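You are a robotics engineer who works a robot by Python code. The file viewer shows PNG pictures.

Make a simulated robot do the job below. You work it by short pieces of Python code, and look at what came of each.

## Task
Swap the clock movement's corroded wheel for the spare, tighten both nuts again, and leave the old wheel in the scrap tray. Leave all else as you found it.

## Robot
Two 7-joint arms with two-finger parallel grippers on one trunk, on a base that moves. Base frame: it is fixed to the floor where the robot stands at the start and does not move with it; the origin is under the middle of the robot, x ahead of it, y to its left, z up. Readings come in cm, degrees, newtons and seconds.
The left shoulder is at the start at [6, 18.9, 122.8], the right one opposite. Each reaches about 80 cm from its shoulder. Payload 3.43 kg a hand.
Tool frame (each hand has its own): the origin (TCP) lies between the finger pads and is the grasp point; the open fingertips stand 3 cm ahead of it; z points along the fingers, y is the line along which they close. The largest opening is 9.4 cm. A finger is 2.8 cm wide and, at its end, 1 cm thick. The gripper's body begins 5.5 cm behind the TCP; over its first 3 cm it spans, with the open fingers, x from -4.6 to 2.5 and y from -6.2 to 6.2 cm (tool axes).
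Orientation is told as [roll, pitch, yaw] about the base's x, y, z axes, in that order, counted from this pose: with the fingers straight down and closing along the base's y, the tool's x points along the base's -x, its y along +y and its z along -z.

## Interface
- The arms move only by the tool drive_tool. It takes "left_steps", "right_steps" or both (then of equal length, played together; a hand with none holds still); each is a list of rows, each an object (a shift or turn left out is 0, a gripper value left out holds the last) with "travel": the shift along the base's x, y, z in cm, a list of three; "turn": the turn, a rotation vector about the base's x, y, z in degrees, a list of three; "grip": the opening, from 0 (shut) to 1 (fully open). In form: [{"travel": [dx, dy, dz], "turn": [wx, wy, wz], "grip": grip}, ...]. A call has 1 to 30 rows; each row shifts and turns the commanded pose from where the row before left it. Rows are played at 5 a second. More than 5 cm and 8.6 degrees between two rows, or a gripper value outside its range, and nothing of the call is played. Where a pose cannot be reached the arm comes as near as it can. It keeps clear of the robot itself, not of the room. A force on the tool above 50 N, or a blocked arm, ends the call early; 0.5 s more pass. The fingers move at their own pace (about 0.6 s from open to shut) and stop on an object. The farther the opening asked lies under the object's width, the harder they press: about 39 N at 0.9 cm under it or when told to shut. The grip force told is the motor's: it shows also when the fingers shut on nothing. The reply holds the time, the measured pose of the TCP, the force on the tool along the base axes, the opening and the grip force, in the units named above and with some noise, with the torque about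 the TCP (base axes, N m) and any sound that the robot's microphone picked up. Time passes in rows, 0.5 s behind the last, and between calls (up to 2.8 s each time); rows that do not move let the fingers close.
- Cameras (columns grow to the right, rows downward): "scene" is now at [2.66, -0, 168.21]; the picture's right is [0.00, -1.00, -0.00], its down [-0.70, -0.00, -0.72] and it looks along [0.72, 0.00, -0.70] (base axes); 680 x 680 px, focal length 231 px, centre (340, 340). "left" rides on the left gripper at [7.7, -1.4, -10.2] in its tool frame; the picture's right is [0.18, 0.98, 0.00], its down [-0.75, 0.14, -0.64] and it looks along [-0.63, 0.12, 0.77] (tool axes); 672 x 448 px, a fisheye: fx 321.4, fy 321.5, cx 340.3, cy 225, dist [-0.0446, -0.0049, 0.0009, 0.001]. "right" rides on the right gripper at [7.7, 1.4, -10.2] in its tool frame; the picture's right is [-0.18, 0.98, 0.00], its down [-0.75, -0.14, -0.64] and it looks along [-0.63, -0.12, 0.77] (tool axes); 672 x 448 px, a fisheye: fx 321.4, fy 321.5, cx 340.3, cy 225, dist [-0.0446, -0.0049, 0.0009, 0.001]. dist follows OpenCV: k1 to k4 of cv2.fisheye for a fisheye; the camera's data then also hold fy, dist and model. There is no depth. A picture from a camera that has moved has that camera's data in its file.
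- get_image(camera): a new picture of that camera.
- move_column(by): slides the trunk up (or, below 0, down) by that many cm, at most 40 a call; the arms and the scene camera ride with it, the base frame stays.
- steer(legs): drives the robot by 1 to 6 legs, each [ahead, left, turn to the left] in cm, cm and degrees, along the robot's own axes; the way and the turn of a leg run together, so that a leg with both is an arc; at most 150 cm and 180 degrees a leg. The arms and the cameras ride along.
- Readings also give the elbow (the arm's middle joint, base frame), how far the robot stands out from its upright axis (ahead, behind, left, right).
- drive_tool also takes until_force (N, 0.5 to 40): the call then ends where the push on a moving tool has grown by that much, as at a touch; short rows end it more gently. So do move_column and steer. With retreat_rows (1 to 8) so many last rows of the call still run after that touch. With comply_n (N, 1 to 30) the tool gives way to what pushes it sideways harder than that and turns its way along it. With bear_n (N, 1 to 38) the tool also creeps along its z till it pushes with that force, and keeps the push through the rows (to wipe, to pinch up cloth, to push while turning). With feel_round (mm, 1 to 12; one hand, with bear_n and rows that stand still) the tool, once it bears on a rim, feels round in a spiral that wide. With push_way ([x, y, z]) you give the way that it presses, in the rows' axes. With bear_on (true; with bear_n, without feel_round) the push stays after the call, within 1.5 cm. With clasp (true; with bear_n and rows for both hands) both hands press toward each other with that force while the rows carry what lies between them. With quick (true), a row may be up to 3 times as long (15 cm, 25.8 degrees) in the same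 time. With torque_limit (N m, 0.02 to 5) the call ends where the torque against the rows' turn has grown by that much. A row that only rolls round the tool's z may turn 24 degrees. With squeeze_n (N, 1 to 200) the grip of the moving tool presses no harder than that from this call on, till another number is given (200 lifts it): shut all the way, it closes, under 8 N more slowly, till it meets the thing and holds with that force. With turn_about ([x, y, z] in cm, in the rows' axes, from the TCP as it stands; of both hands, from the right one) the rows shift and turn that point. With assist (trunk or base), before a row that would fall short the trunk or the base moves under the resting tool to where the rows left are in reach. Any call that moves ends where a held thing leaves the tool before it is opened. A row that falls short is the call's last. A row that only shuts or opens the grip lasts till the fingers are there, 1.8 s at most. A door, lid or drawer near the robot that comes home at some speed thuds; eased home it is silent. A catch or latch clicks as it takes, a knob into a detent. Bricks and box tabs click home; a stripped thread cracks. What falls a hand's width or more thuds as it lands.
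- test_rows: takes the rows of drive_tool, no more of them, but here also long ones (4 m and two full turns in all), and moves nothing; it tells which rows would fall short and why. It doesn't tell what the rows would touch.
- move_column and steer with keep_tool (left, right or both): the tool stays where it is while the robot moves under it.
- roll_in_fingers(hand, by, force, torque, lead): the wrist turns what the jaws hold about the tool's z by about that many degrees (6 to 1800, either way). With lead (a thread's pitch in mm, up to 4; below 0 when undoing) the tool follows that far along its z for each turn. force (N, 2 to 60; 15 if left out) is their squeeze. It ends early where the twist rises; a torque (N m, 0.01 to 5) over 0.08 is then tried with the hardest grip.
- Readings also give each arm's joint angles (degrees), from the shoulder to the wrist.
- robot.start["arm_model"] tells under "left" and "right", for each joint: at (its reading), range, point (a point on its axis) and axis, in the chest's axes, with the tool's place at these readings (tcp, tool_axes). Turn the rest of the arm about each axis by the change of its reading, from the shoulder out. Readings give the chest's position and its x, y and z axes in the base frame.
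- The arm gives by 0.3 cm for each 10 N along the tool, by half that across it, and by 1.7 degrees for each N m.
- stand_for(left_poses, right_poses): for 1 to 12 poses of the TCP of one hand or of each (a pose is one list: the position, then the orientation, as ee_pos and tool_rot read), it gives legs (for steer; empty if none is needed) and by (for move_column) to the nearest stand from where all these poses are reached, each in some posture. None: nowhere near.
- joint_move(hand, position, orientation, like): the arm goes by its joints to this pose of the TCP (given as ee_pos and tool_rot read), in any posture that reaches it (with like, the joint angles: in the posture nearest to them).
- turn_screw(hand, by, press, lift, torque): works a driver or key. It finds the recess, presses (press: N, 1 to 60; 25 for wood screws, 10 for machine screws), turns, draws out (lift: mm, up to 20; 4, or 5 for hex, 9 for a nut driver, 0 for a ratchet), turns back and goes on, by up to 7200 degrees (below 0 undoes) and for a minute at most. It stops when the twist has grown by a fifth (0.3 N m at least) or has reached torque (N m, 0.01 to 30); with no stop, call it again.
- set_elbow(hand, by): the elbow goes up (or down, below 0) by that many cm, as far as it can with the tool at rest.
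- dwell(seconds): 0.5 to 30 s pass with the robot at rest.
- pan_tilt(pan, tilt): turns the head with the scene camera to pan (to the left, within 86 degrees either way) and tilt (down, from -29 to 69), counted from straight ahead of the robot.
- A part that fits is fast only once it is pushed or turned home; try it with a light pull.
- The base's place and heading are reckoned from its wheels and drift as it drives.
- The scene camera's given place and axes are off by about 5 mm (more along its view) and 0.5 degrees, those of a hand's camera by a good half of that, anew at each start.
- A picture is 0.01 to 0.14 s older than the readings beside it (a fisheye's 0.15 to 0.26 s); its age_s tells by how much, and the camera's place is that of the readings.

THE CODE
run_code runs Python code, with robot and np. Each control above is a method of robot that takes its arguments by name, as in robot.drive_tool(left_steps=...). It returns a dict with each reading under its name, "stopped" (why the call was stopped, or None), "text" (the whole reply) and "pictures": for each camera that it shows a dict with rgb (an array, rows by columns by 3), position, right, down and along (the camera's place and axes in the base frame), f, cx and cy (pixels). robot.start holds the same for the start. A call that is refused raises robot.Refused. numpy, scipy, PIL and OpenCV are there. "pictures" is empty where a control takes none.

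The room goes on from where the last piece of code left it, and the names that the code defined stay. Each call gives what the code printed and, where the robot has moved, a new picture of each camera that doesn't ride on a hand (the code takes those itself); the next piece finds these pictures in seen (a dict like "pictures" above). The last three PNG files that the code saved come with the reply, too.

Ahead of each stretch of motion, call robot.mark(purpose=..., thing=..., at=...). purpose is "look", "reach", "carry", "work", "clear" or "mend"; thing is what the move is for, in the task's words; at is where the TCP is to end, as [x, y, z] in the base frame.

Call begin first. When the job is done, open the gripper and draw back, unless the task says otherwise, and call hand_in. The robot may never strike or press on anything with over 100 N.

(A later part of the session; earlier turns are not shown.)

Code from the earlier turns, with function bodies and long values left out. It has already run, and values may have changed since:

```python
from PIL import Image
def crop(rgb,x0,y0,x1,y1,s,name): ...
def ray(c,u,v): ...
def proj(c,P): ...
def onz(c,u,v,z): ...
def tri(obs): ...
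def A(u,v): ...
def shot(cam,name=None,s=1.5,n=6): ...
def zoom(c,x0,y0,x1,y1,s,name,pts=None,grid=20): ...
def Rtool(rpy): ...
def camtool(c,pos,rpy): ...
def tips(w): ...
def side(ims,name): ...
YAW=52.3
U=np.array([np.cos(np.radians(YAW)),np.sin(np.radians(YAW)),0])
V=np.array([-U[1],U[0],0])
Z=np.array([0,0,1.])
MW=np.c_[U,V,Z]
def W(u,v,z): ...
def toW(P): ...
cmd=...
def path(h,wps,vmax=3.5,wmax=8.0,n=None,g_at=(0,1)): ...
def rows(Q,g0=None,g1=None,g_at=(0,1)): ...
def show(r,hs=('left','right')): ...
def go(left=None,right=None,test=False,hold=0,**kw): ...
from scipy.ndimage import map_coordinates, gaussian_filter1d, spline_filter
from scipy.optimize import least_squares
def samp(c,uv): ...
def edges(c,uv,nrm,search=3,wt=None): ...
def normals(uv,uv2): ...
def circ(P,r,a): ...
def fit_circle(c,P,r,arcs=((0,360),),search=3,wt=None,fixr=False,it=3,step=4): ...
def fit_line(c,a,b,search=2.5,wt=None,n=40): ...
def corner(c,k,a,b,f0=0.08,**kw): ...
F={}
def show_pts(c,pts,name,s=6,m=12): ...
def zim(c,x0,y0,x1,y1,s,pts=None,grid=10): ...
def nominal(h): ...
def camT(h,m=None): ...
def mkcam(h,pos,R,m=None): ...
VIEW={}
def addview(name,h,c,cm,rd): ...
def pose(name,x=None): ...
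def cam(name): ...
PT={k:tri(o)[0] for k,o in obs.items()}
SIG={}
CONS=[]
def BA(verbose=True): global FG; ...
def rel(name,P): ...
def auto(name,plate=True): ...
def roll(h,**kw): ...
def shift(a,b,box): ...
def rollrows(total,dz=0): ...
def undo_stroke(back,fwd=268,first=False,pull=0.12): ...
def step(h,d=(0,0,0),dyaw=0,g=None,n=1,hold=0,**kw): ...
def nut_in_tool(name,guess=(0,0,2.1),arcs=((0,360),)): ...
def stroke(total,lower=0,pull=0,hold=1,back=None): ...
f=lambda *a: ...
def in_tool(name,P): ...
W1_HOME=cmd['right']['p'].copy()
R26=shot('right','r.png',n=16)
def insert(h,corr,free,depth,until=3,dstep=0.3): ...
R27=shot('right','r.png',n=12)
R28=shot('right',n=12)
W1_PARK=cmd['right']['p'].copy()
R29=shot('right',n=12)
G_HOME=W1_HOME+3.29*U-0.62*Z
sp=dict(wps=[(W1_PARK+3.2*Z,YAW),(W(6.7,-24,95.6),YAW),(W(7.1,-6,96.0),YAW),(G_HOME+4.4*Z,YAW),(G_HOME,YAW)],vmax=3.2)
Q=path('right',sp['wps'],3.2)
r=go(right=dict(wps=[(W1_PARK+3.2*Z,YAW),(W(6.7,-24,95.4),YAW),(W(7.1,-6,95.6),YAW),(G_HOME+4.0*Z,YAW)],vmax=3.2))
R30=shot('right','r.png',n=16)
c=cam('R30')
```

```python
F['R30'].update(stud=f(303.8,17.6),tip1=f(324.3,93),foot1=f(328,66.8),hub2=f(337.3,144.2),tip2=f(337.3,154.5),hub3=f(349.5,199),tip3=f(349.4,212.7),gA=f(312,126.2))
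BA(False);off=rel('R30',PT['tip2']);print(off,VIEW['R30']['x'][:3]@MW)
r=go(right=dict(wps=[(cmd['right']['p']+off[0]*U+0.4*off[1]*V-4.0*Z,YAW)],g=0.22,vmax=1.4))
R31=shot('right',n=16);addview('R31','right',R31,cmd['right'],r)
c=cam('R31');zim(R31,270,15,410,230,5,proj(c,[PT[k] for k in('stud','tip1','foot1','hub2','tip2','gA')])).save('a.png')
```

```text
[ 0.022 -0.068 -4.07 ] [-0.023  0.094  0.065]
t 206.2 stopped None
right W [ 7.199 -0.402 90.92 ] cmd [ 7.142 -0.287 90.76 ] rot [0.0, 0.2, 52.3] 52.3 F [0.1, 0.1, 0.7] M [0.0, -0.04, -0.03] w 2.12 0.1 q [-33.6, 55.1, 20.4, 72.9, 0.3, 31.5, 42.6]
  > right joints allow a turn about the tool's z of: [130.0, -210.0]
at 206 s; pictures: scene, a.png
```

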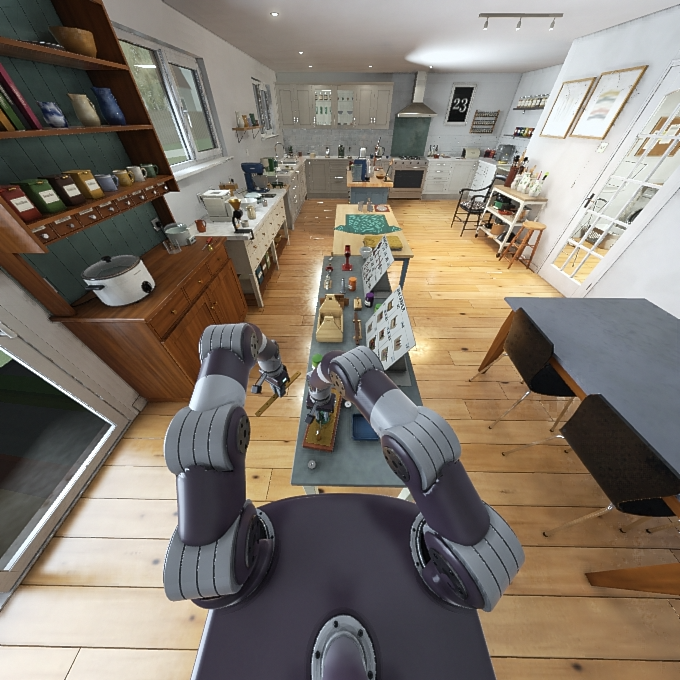

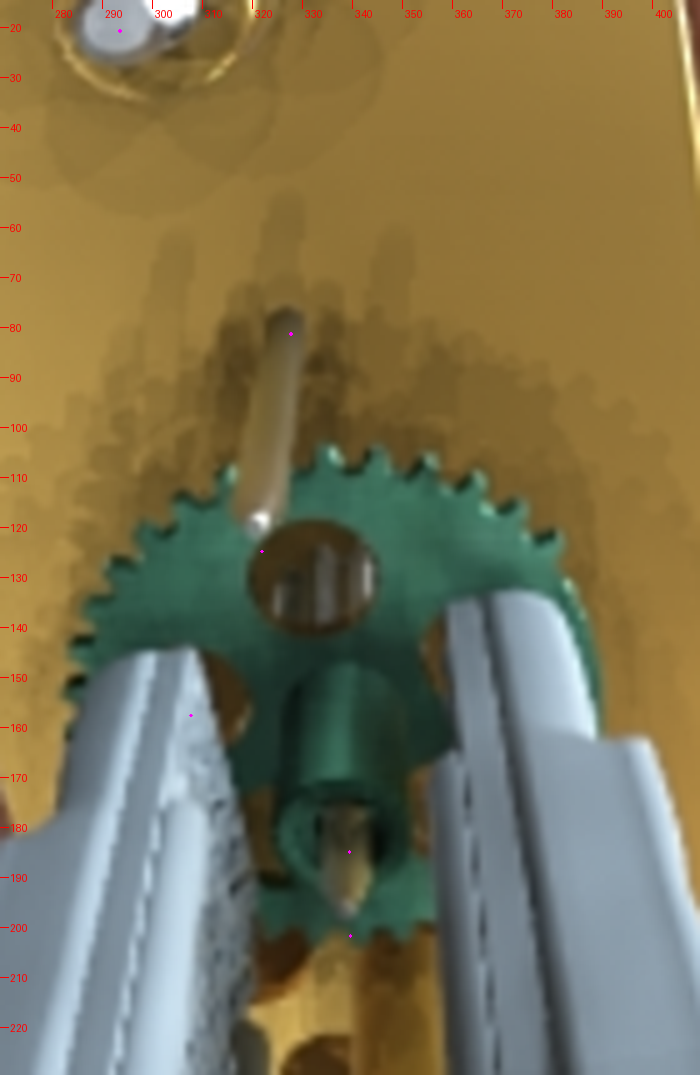

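```python
F['R31'].update(stud=f(292.6,19.3),tip1=f(320.6,121.5),foot1=f(326.3,79),hub2=f(338,181.5),tip2=f(338.5,197.3))
BA(False);off=rel('R31',PT['tip2']);print(off,VIEW['R31']['x'][:3]@MW,toW(PT['tip2']))
d=MW@np.array([off[0],0,0])
r=robot.drive_tool(right_steps=[{'travel':[float(x) for x in d]},{'grip':0.03},{},{},{}]);cmd['right']['p']=cmd['right']['p']+d;cmd['right']['g']=0.03;show(r,('right',));print(np.array(r['right_mean force'])@MW)
R32=shot('right',n=12);addview('R32','right',R32,cmd['right'],r)
G_HOME=cmd['right']['p'].copy()
assert np.abs(r['right_mean force']).max()<4
TRAY=W(8.1,-16.6,0)
robot.mark(purpose='carry',thing='corroded wheel',at=list(TRAY+88.6*Z))
r=step('right',(0,0,6.9),n=14,hold=2,until_force=4)
R33=shot('right',n=16);addview('R33','right',R33,cmd['right'],r);L33=shot('left',n=16)
side([zim(R32,280,5,400,205,5),zim(R33,280,5,400,205,5)],'a.png');zim(L33,5,80,185,260,5.5).save('b.png')
```

```text
[-0.088  0.017 -0.195] [0.056 0.036 0.163] [ 7.11  -0.235 90.729]
t 207.5 stopped None
right W [ 7.101 -0.325 90.9  ] cmd [ 7.054 -0.287 90.76 ] rot [-0.1, 0.2, 52.3] 52.3 F [-0.5, 1.4, 0.2] M [0.0, -0.02, -0.01] w 1.1 35.7 q [-33.7, 55.1, 20.5, 72.9, 0.2, 31.5, 42.9]
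  > right joints allow a turn about the tool's z of: [130.0, -210.0]
[0.381 0.08  0.32 ]
t 210.9 stopped None
right W [ 6.889 -0.262 97.87 ] cmd [ 7.054 -0.287 97.66 ] rot [-0.1, 0.2, 52.3] 52.3 F [0.5, -0.6, 0.0] M [0.01, 0.02, -0.01] w 1.1 35.7 q [-33.8, 45.7, 19.1, 77.9, 0.2, 37.3, 43.0]
  > right joints allow a turn about the tool's z of: [130.0, -210.0]
  F_W [ 0.248  0.154 -0.8  ] M_W [ 0.022  0.004 -0.01 ]
at 211 s; pictures: scene, a.png, b.png
```

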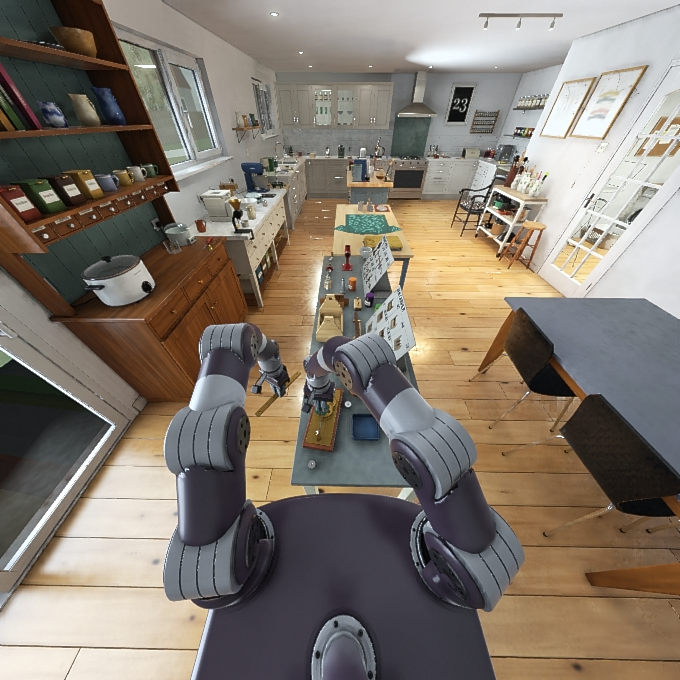

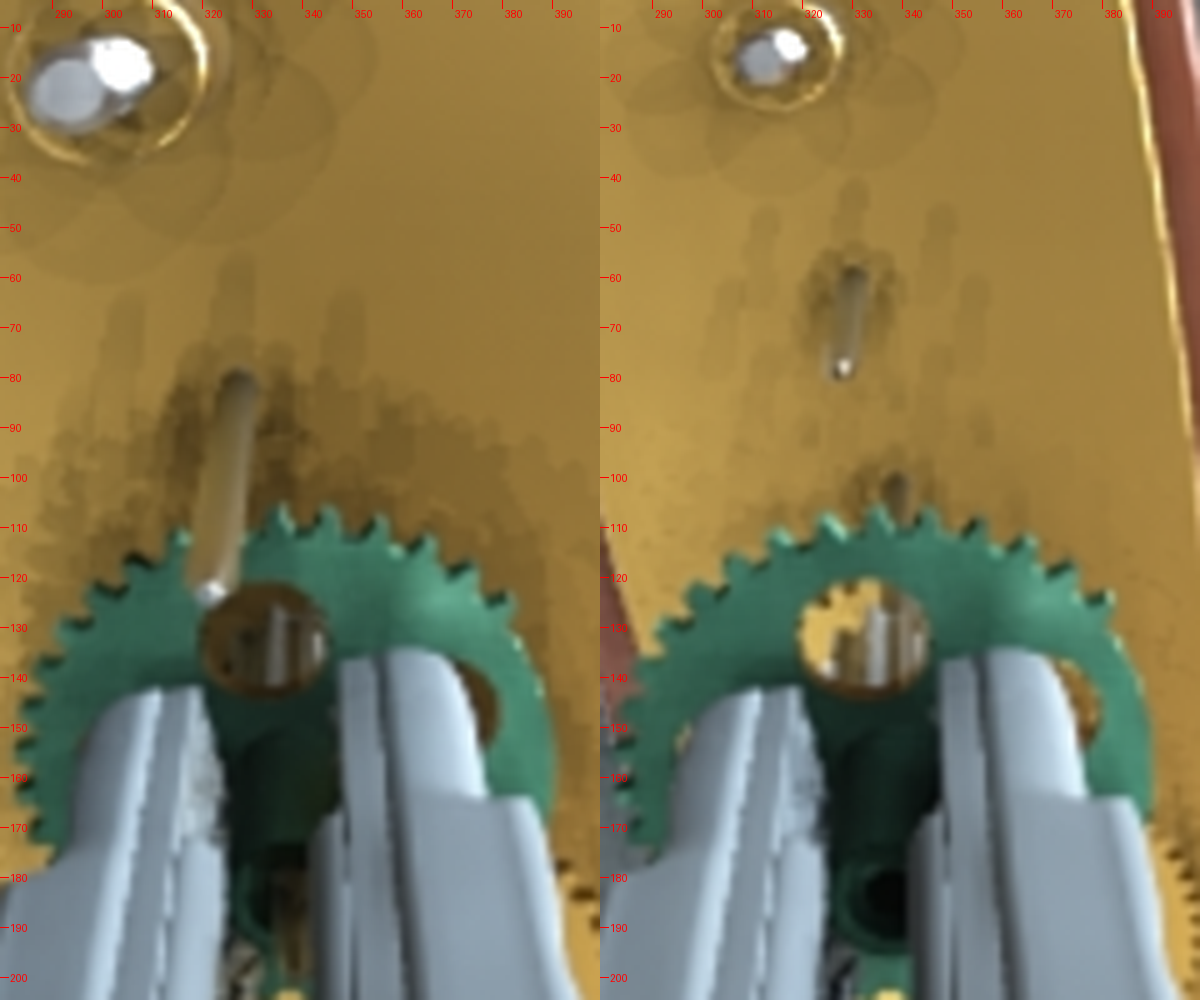

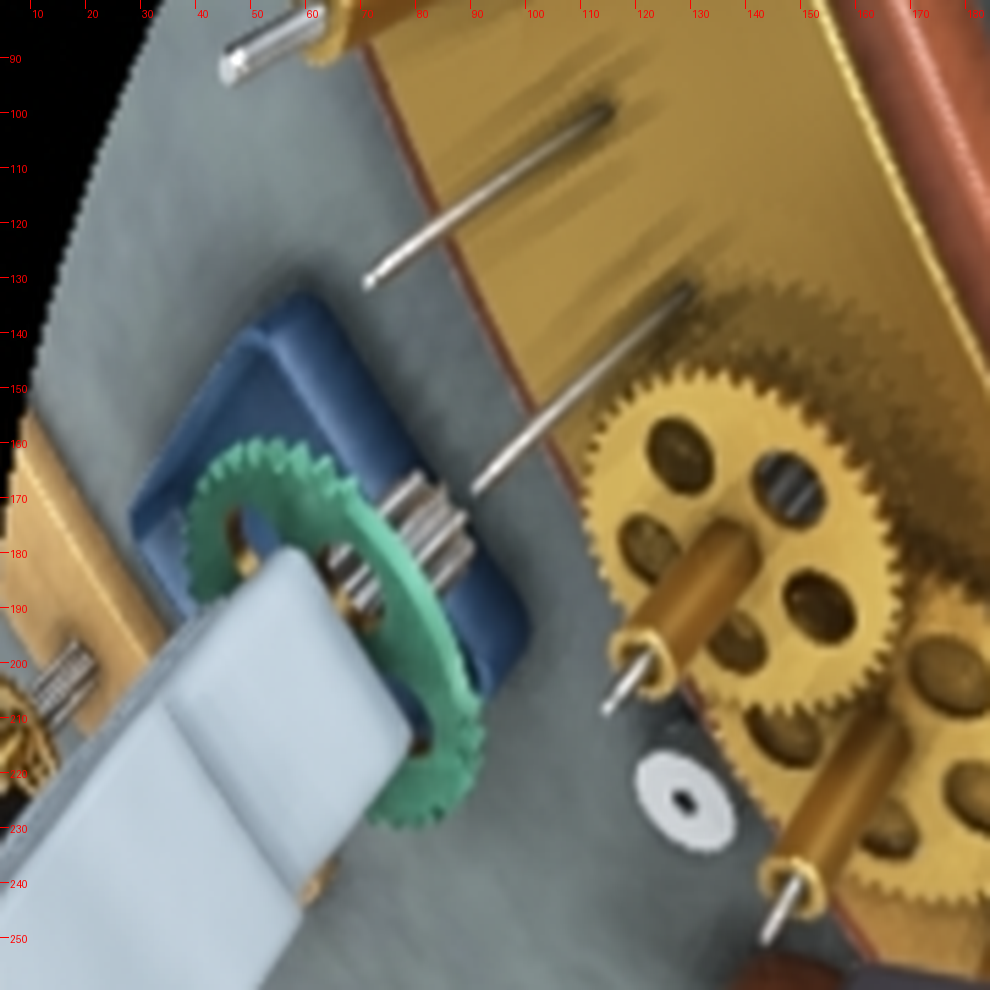

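```python
cs=[tri([(cam('R26'),460,56),(cam('R30'),99,144),(cam('R1'),341,168)]),tri([(cam('R26'),479,179),(cam('R30'),146,223),(cam('R1'),356,250)]),tri([(cam('R26'),571,157),(cam('R30'),223,198),(cam('R1'),451,238)])]
for P,rs in cs: print(toW(P),rs)
TRAY=(cs[0][0]+cs[2][0])/2;TRAY[2]=0;print(toW(TRAY))
assert np.linalg.norm(toW(TRAY)[:2]-[8.1,-16.6])<1
r=go(right=dict(wps=[(W(7.4,-7,97.5),YAW),(TRAY+1.0*V+94*Z,YAW),(TRAY+89.8*Z,YAW)],vmax=3.2))
R34=shot('right','r.png',n=6)
r=step('right',(0,0,-2.2),n=9,until_force=2)
```

```text
[  3.944 -21.857  83.717] [array([-0.1,  5.2]), array([-1.7,  0.2]), array([ 2., -4.])]
[ 13.363 -20.626  84.281] [array([-1., -1.]), array([-0.2,  1.4]), array([ 1. , -0.5])]
[ 12.309 -10.945  84.163] [array([-0.2,  0.2]), array([-0.1, -0.8]), array([0.1, 0.5])]
[  8.126 -16.401   0.   ]
t 213.1 stopped None
right W [  8.13  -16.504  89.92 ] cmd [  8.126 -16.401  89.8  ] rot [-0.1, 0.2, 52.3] 52.3 F [-0.5, -0.5, -1.1] M [0.01, 0.01, 0.01] w 1.1 35.6 q [-14.6, 43.7, 30.7, 89.0, 0.4, 16.6, 23.5]
  > right joints allow a turn about the tool's z of: [140.0, -190.0]
t 215.3 stopped stopped in row 8 (right hand): the force on the tool changed by as much as was asked; the commanded pose now lies on the row's line, as far along as the tool got
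right W [  8.18  -16.339  88.41 ] cmd [  8.126 -16.401  88.29 ] rot [-0.1, 0.2, 52.3] 52.3 F [0.0, -0.3, -0.1] M [0.04, 0.01, 0.01] w 1.1 35.6 q [-14.7, 46.2, 31.1, 87.2, 0.5, 15.5, 23.5]
  > right joints allow a turn about the tool's z of: [140.0, -190.0]
  > stopped in row 8 (right hand): the force on the tool changed by as much as was asked; the commanded pose now lies on the row's line, as far along as the tool got
  F_W [-0.237 -0.183 -0.1  ] M_W [ 0.032 -0.026  0.01 ]
at 215 s; pictures: scene, r.png
```

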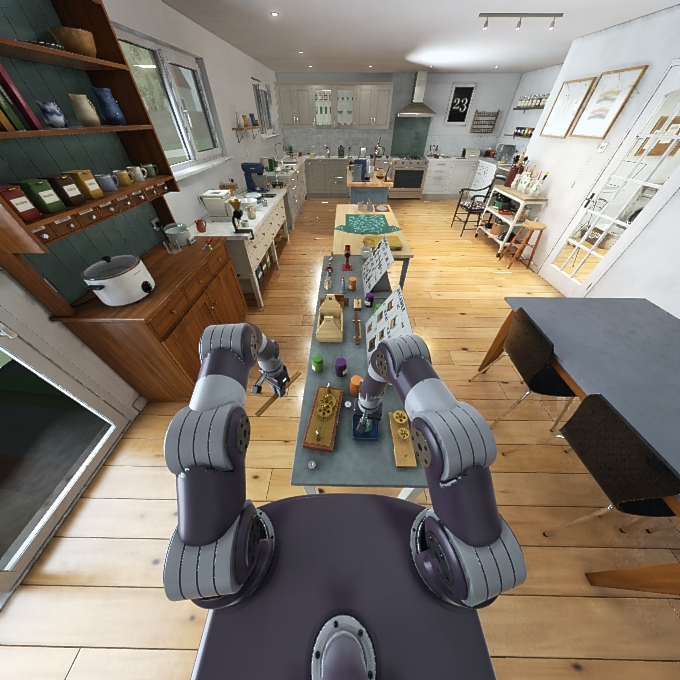

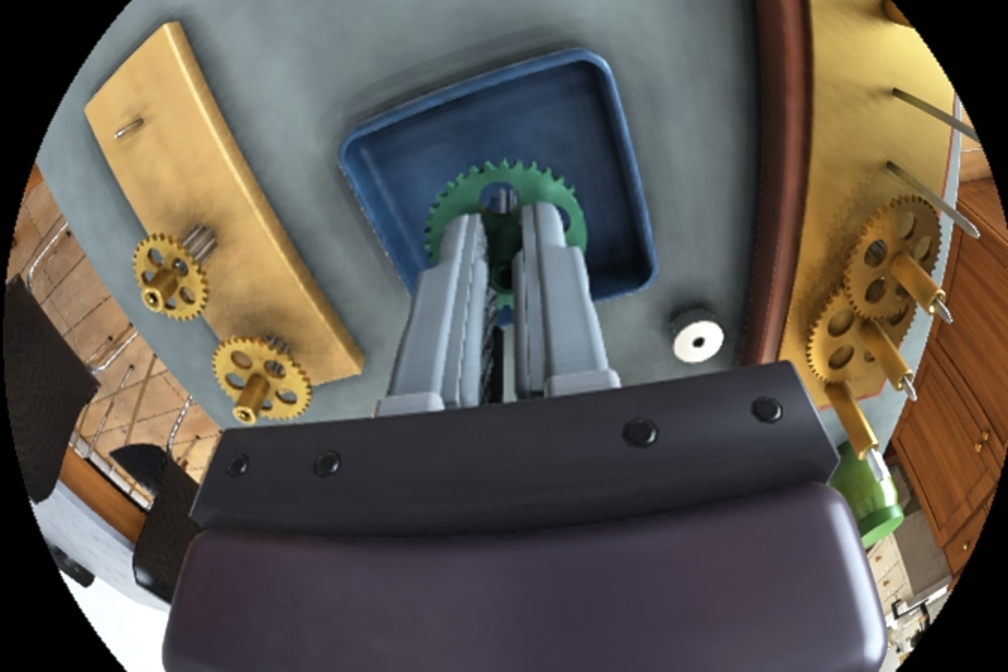

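```python
robot.mark(purpose='clear',thing='corroded wheel',at=list(cmd['right']['p']+3*Z))
r=step('right',g=0.25)
R35=shot('right',n=4)
SP=W(13.25,-29.48,89.05)
robot.mark(purpose='reach',thing='spare wheel',at=list(SP))
r=go(right=dict(wps=[(cmd['right']['p']+3.0*Z,YAW),(W(10.5,-22.5,93.6),YAW),(SP+4.0*Z,YAW)],vmax=2.8))
R36=shot('right','r.png',n=16);addview('R36','right',R36,cmd['right'],r)
c=cam('R36');zim(R36,270,85,410,215,7,proj(c,[PT[k] for k in('spare',)])).save('a.png')
```

```text
t 215.9 stopped None
right W [  8.159 -16.33   88.43 ] cmd [  8.126 -16.401  88.29 ] rot [-0.1, 0.3, 52.3] 52.3 F [0.3, -0.3, 0.9] M [0.01, -0.02, 0.03] w 2.3 0.1 q [-14.7, 46.2, 31.1, 87.2, 0.4, 15.5, 23.6]
  > right joints allow a turn about the tool's z of: [140.0, -190.0]
  F_W [ 0.317 -0.033 -0.13 ] M_W [-0.01 -0.02  0.03]
t 218.8 stopped None
right W [ 13.155 -29.531  93.11 ] cmd [ 13.25 -29.48  93.05] rot [-0.1, 0.3, 52.3] 52.3 F [0.1, 0.9, -0.2] M [0.0, -0.01, 0.02] w 2.3 0.0 q [5.6, 41.2, 28.2, 87.9, 0.2, 22.7, 3.6]
  > right joints allow a turn about the tool's z of: [160.0, -170.0]
at 219 s; pictures: scene, r.png, a.png
```

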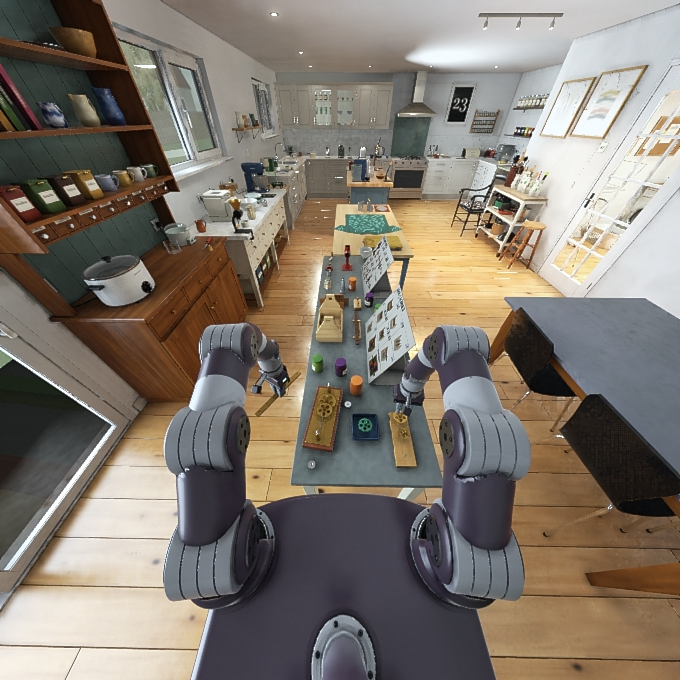

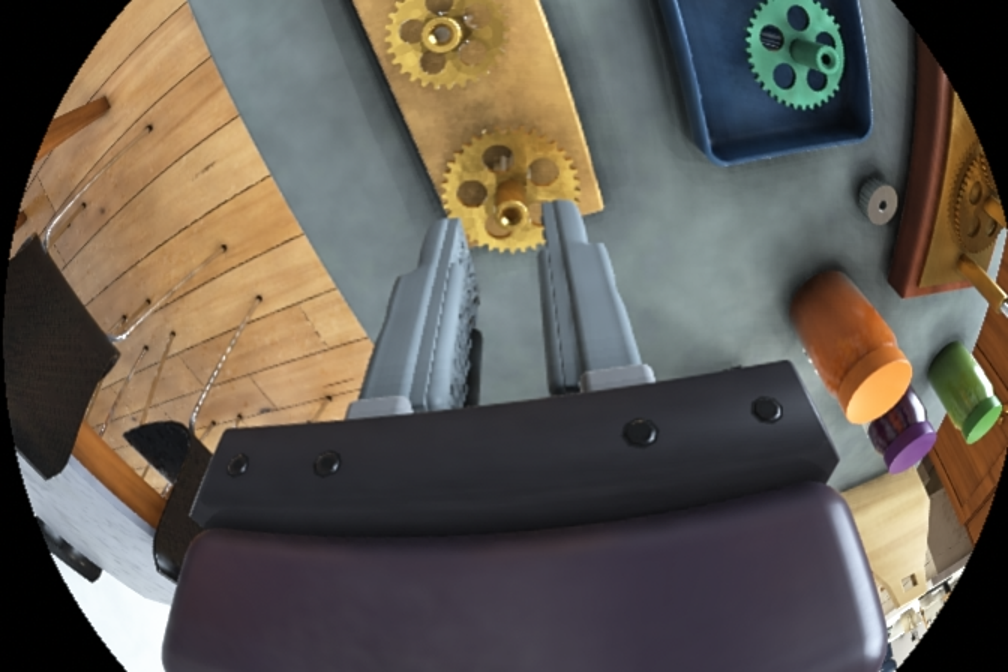

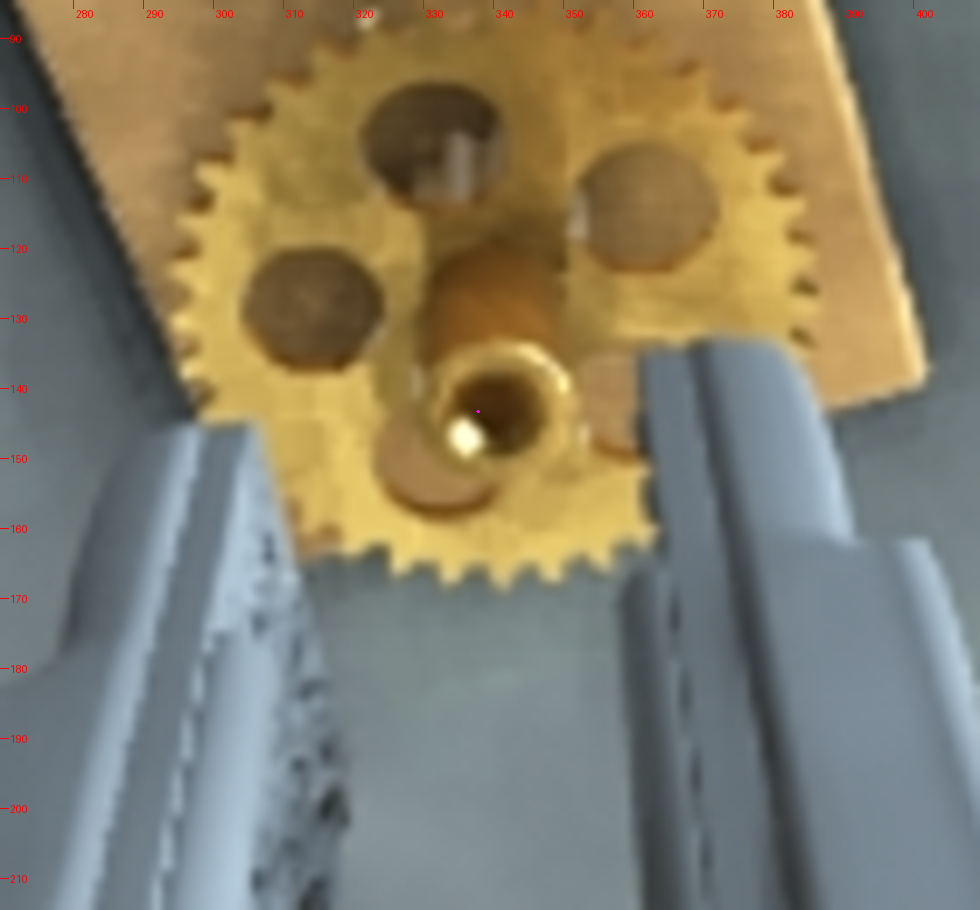

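```python
def holes(name,uvs,zt,r0=0.58,arcs=None,wt=None):
    c=cam(name);p_,R_=pose(name);z=p_[2]-zt;C=[];pp=[];rs=[]
    for i,uv in enumerate(uvs):
        P,rn,e,md=fit_circle(c,onz(c,*uv,z),r0,search=2,step=8,arcs=arcs[i] if arcs else ((0,360),),wt=wt);C.append(R_.T@(P-p_));pp.append(e);rs.append(round(rn,3))
    C=np.array(C)
    s=least_squares(lambda x:np.concatenate([C[i,:2]-x[:2]-x[2]*np.array([np.cos(x[3]+k),np.sin(x[3]+k)]) for i,k in enumerate(np.radians(72)*np.round((np.arctan2(C[:,1],C[:,0])-np.arctan2(C[0,1],C[0,0]))/np.radians(72)))]),[0,0,1.5,np.arctan2(C[0,1],C[0,0])])
    print(name,'centre',s.x[:2],'R',round(s.x[2],3),'phase',round(np.degrees(s.x[3]),1),'res',np.abs(s.fun).max().round(3),'hole r',rs);return s.x,np.vstack(pp)
def ontool(name,uv,zt):
    c=cam(name);p_,R_=pose(name);return R_.T@(onz(c,*uv,p_[2]-zt)-p_)
zg=pose('R30')[0][2]-87.44
x,e=holes('R30',[(332.5,105.5),(360.5,117.5),(312,126.2)],zg);print('hub',ontool('R30',(337.3,144.2),zg-2.07),'pin',in_tool('R30',PT['tip2']))
x,e=holes('R36',[(331,105),(361.5,114),(314,128.5)],zg);print('hub',ontool('R36',(340,143.3),zg-2.07))
c=cam('R36');P,rn,e2,md=fit_circle(c,onz(c,340,143.3,pose('R36')[0][2]-zg+2.07),0.55,search=1.5,step=8);print(in_tool('R36',P),rn,md)
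show_pts(R36,np.r_[e,e2],'a.png',10)
```

```text
R30 centre [-0.036 -0.075] R 1.504 phase 0.1 res 0.004 hole r [np.float64(0.595), np.float64(0.592), np.float64(0.59)]
hub [-0.03  -0.08   5.292] pin [-0.015 -0.063  4.074]
R36 centre [-0.004  0.072] R 1.532 phase -8.1 res 0.029 hole r [np.float64(0.535), np.float64(0.605), np.float64(0.598)]
hub [-0.004  0.07   5.292]
[0.1   0.137 5.292] 0.5012586533392792 0.025191609884144983
at 219 s; pictures: a.png
```

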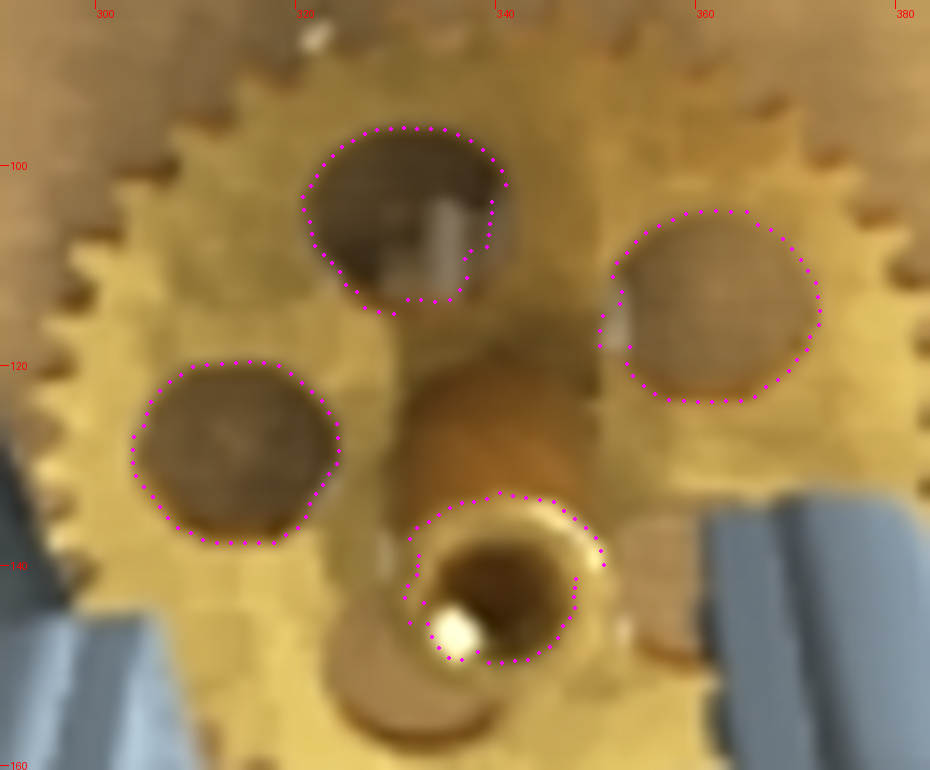

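```python
r=go(right=dict(wps=[(cmd['right']['p']-0.03*U+0.06*V-4.0*Z,YAW)],g=0.22,vmax=1.4))
R37=shot('right',n=16);addview('R37','right',R37,cmd['right'],r)
side([zim(R31,275,95,400,215,5),zim(R37,275,95,400,215,5)],'a.png')
```

```text
t 220.1 stopped None
right W [ 13.19  -29.592  89.28 ] cmd [ 13.22 -29.42  89.05] rot [-0.1, 0.2, 52.3] 52.3 F [-0.1, 0.3, 0.1] M [-0.01, -0.02, 0.02] w 2.09 0.2 q [5.6, 47.2, 29.4, 84.2, 0.2, 19.4, 3.6]
  > right joints allow a turn about the tool's z of: [160.0, -170.0]
at 220 s; pictures: scene, a.png
```

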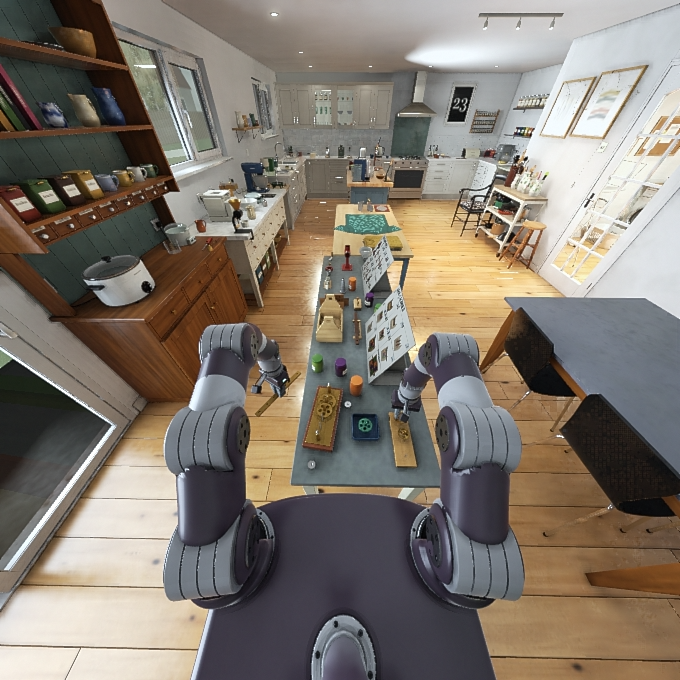

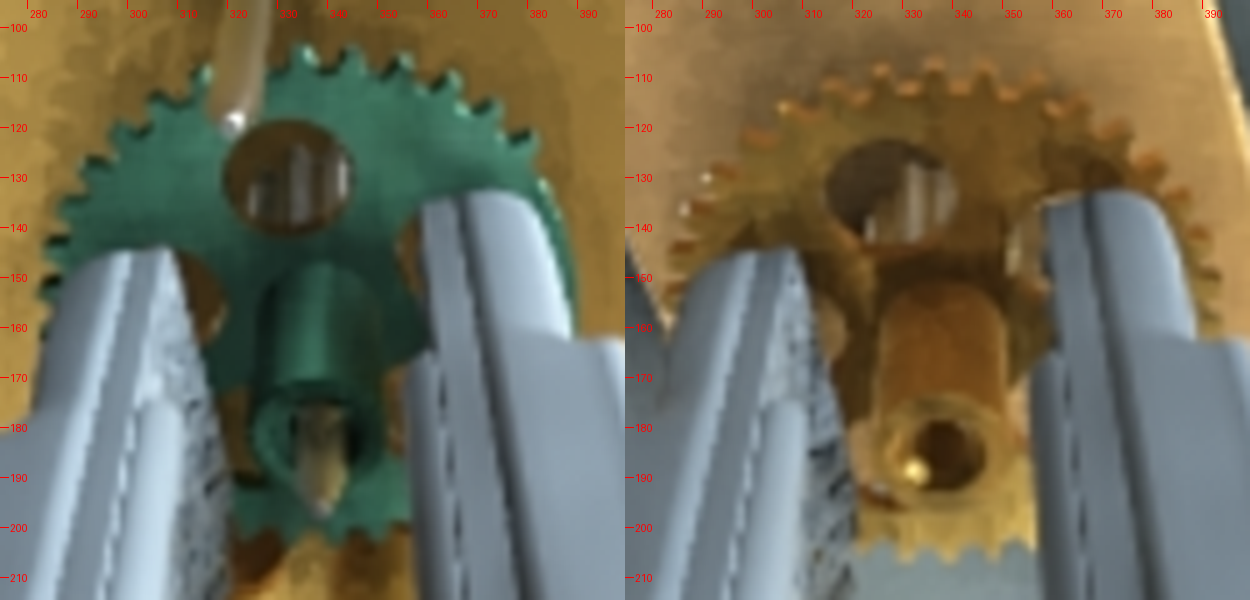

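```python
r=robot.drive_tool(right_steps=[{'grip':0.03},{},{},{}]);cmd['right']['g']=0.03;show(r,('right',));print(np.array(r['right_mean force'])@MW)
assert np.abs(r['right_mean force']).max()<4
robot.mark(purpose='carry',thing='spare wheel',at=list(G_HOME))
r=step('right',(0,0,2.6),n=6,until_force=4)
R38=shot('right',n=16);addview('R38','right',R38,cmd['right'],r)
side([zim(R33,275,95,400,215,5),zim(R38,275,95,400,215,5)],'a.png')
def teeth(name,zt,cen=(0,0),arc=(-55,55),rr=(2.3,2.9)):
    c=cam(name);p_,R_=pose(name);a=np.radians(np.arange(*arc,0.25));out=[]
    for rad in np.arange(*rr,0.04):
        X=np.c_[cen[0]+rad*np.cos(a),cen[1]+rad*np.sin(a),np.full_like(a,zt)]
        out.append(samp(c,proj(c,p_+X@R_.T)))
    return np.array(out),a
ims=[]
for nm in('R33','R38'):
    T,a=teeth(nm,3.45,rr=(2.1,3.0));ims.append(np.clip(T,0,255).astype(np.uint8))
    g=T[9:14].mean(0);g-=gaussian_filter1d(g,30,axis=0)
    Ns=np.arange(30,46);amp=[np.linalg.norm((g*np.exp(1j*N*a)[:,None]).mean(0)) for N in Ns];print(nm,dict(zip(Ns.tolist(),np.round(amp,1).tolist())))
Image.fromarray(np.vstack(ims)).resize((1320,500),Image.BICUBIC).save('b.png')
```

```text
t 221.2 stopped None
right W [ 13.198 -29.586  89.27 ] cmd [ 13.22 -29.42  89.05] rot [-0.1, 0.3, 52.3] 52.3 F [-0.3, -1.2, 0.6] M [-0.02, 0.01, 0.02] w 1.06 34.4 q [5.6, 47.2, 29.4, 84.1, 0.1, 19.5, 3.6]
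  > right joints allow a turn about the tool's z of: [160.0, -170.0]
[0.02  0.154 0.2  ]
t 222.8 stopped None
right W [ 13.107 -29.403  91.91 ] cmd [ 13.22 -29.42  91.65] rot [-0.1, 0.3, 52.3] 52.3 F [0.3, -0.3, -1.3] M [0.0, -0.03, 0.0] w 1.06 34.9 q [5.5, 43.2, 28.8, 86.6, 0.1, 21.6, 3.7]
  > right joints allow a turn about the tool's z of: [160.0, -170.0]
  F_W [-0.054 -0.421 -1.3  ] M_W [-0.024 -0.018  0.   ]
R33 {30: 5.0, 31: 4.8, 32: 6.3, 33: 8.0, 34: 8.1, 35: 8.7, 36: 11.2, 37: 13.0, 38: 11.6, 39: 7.2, 40: 2.2, 41: 2.9, 42: 4.2, 43: 4.0, 44: 4.0, 45: 4.4}
R38 {30: 1.5, 31: 3.1, 32: 6.0, 33: 9.6, 34: 14.8, 35: 20.8, 36: 24.5, 37: 22.9, 38: 15.6, 39: 5.2, 40: 4.1, 41: 8.4, 42: 7.3, 43: 3.2, 44: 2.8, 45: 4.1}
at 223 s; pictures: scene, a.png, b.png
```

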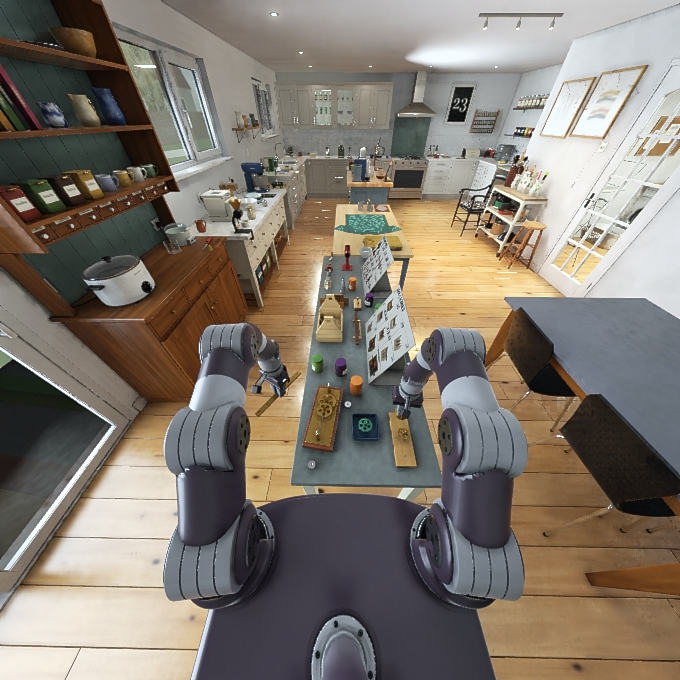

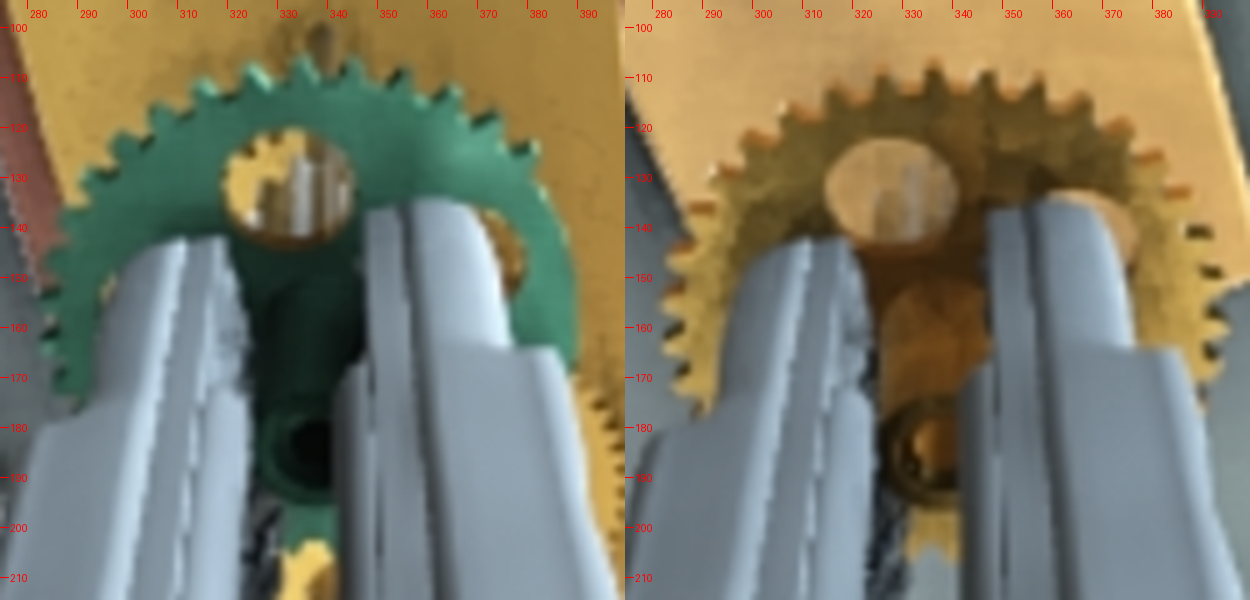

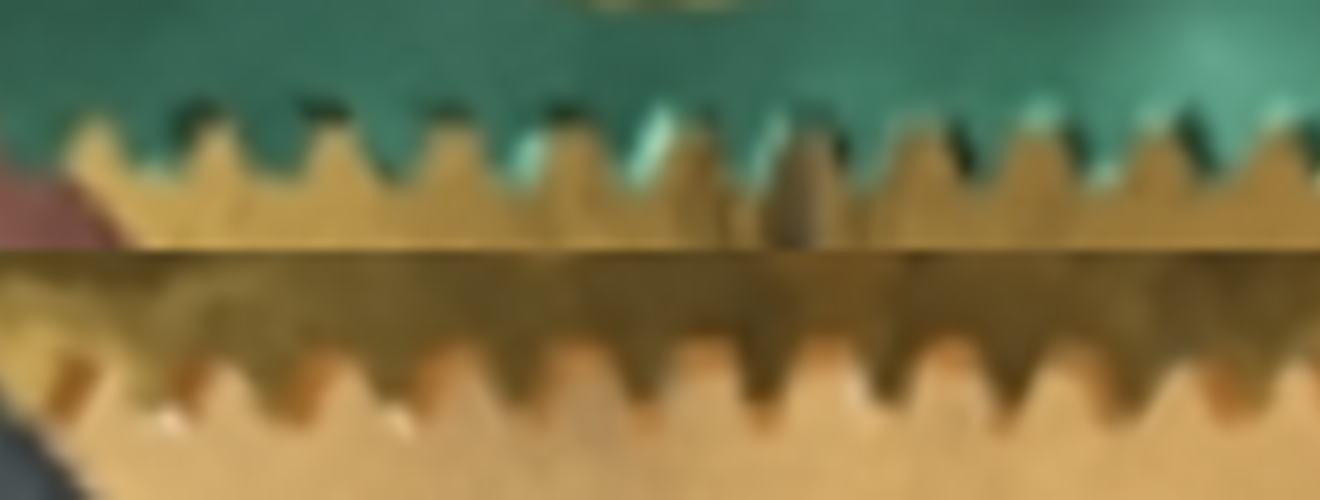

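```python
F['R32'].update(stud=f(293,22.8),tip1=f(321.4,125),foot1=f(327,81.3))
F['R33'].update(stud=f(311.6,17),tip1=f(327.6,79),foot1=f(330,59.8),foot2=f(338.8,101.3));PT['foot2']=W(7.11,-0.235,84.72);SIG['foot2']=0.5
CONS.append(lambda P:np.r_[(P['foot2']-P['tip2'])[:2],P['foot2'][2]-P['plateR'][2]]/0.02)
def plate_edges(name):
    c=cam(name);return c
BA(False);print('held green: pin in tool',in_tool('R32',PT['tip2']),in_tool('R33',PT['tip2']))
Y2=43.9
r=go(right=dict(wps=[(W(12.6,-26.5,95.6),51),(W(8.6,-9,98.3),45.5),(G_HOME-0.03*V+6.9*Z,Y2)],vmax=3.2))
R39=shot('right',n=16);addview('R39','right',R39,cmd['right'],r);L39=shot('left',n=16)
c=cam('R39');zim(R39,280,5,400,205,5,proj(c,[PT[k] for k in('stud','tip1','foot1','foot2')])).save('a.png')
side([zim(L33,35,125,135,235,6),zim(L39,35,125,135,235,6)],'b.png')
```

```text
held green: pin in tool [-0.022  0.024  0.093] [-0.1   -0.02   6.983]
t 226.2 stopped None
right W [ 7.049 -0.29  97.84 ] cmd [ 7.054 -0.317 97.66 ] rot [0.1, 0.3, 43.7] 43.9 F [0.0, 0.2, -0.6] M [0.0, 0.0, -0.02] w 1.06 34.5 q [-33.8, 44.8, 20.7, 77.0, 0.3, 37.5, 51.3]
  > right joints allow a turn about the tool's z of: [120.0, -220.0]
at 226 s; pictures: scene, a.png, b.png
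```

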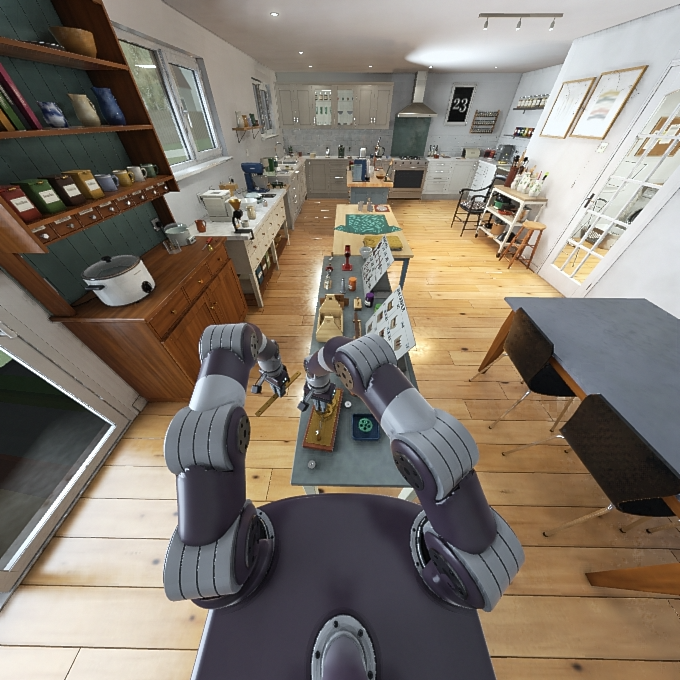

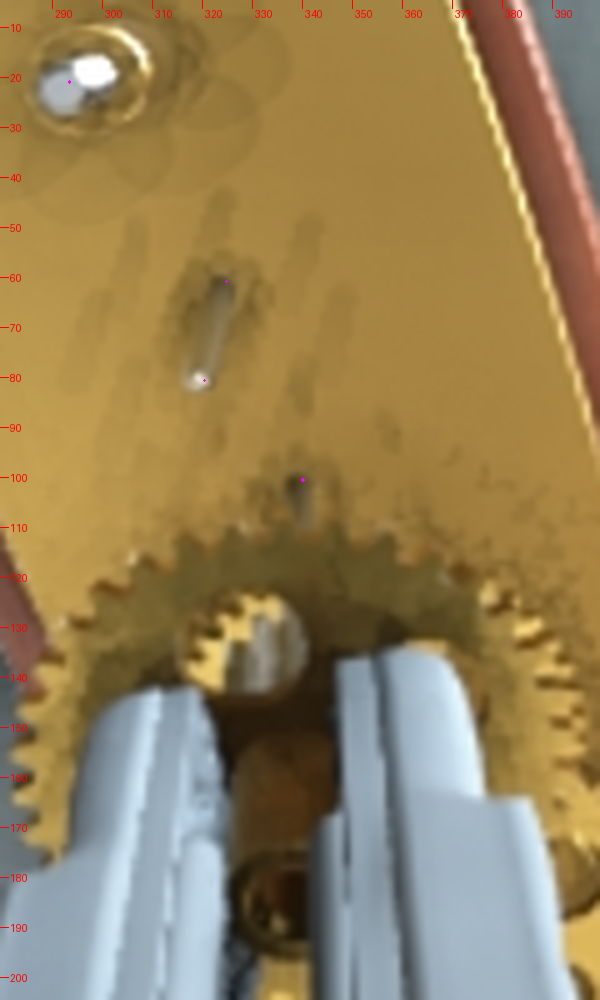

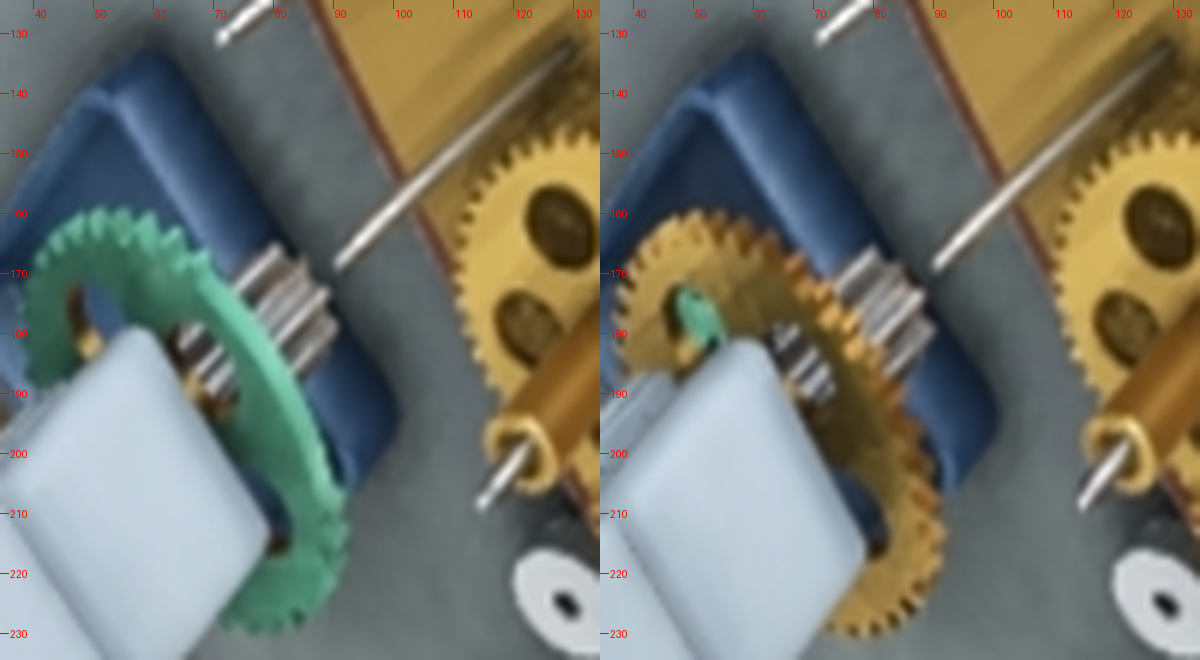

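```python
F['R39'].update(stud=f(291.5,22.8),tip1=f(318.8,81.3),foot1=f(324,61.3),foot2=f(339,101.3))
BA(False);off=rel('R39',PT['tip2']);print(off,in_tool('R39',PT['tip2']))
assert np.abs(off[:2]).max()<0.2
r=insert('right',(0.45*off[0],0.5*off[1]),0.5,7.0,until=3,dstep=0.4)
R40=shot('right',n=12);addview('R40','right',R40,cmd['right'],r);L40=shot('left',n=12)
zim(L40,45,90,185,240,6).save('b.png');side([zim(R32,275,5,400,215,4),zim(R40,275,5,400,215,4)],'a.png')
```

```text
[ 0.09  -0.023 -6.961] [-0.091 -0.008  6.961]
t 230.7 stopped stopped in row 19 (right hand): the force on the tool changed by as much as was asked; the commanded pose now lies on the row's line, as far along as the tool got
right W [ 7.168 -0.362 91.24 ] cmd [ 7.095 -0.328 91.12 ] rot [0.0, 0.3, 43.7] 43.9 F [-0.5, 0.0, -1.9] M [0.03, 0.03, 0.03] w 1.06 34.9 q [-33.6, 53.8, 22.3, 71.8, 0.4, 32.0, 51.1]
  > right joints allow a turn about the tool's z of: [120.0, -220.0]
  > stopped in row 19 (right hand): the force on the tool changed by as much as was asked; the commanded pose now lies on the row's line, as far along as the tool got
  went down 6.539999999999992 F_W [-0.306  0.396 -1.9  ]
at 231 s; pictures: scene, b.png, a.png
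```

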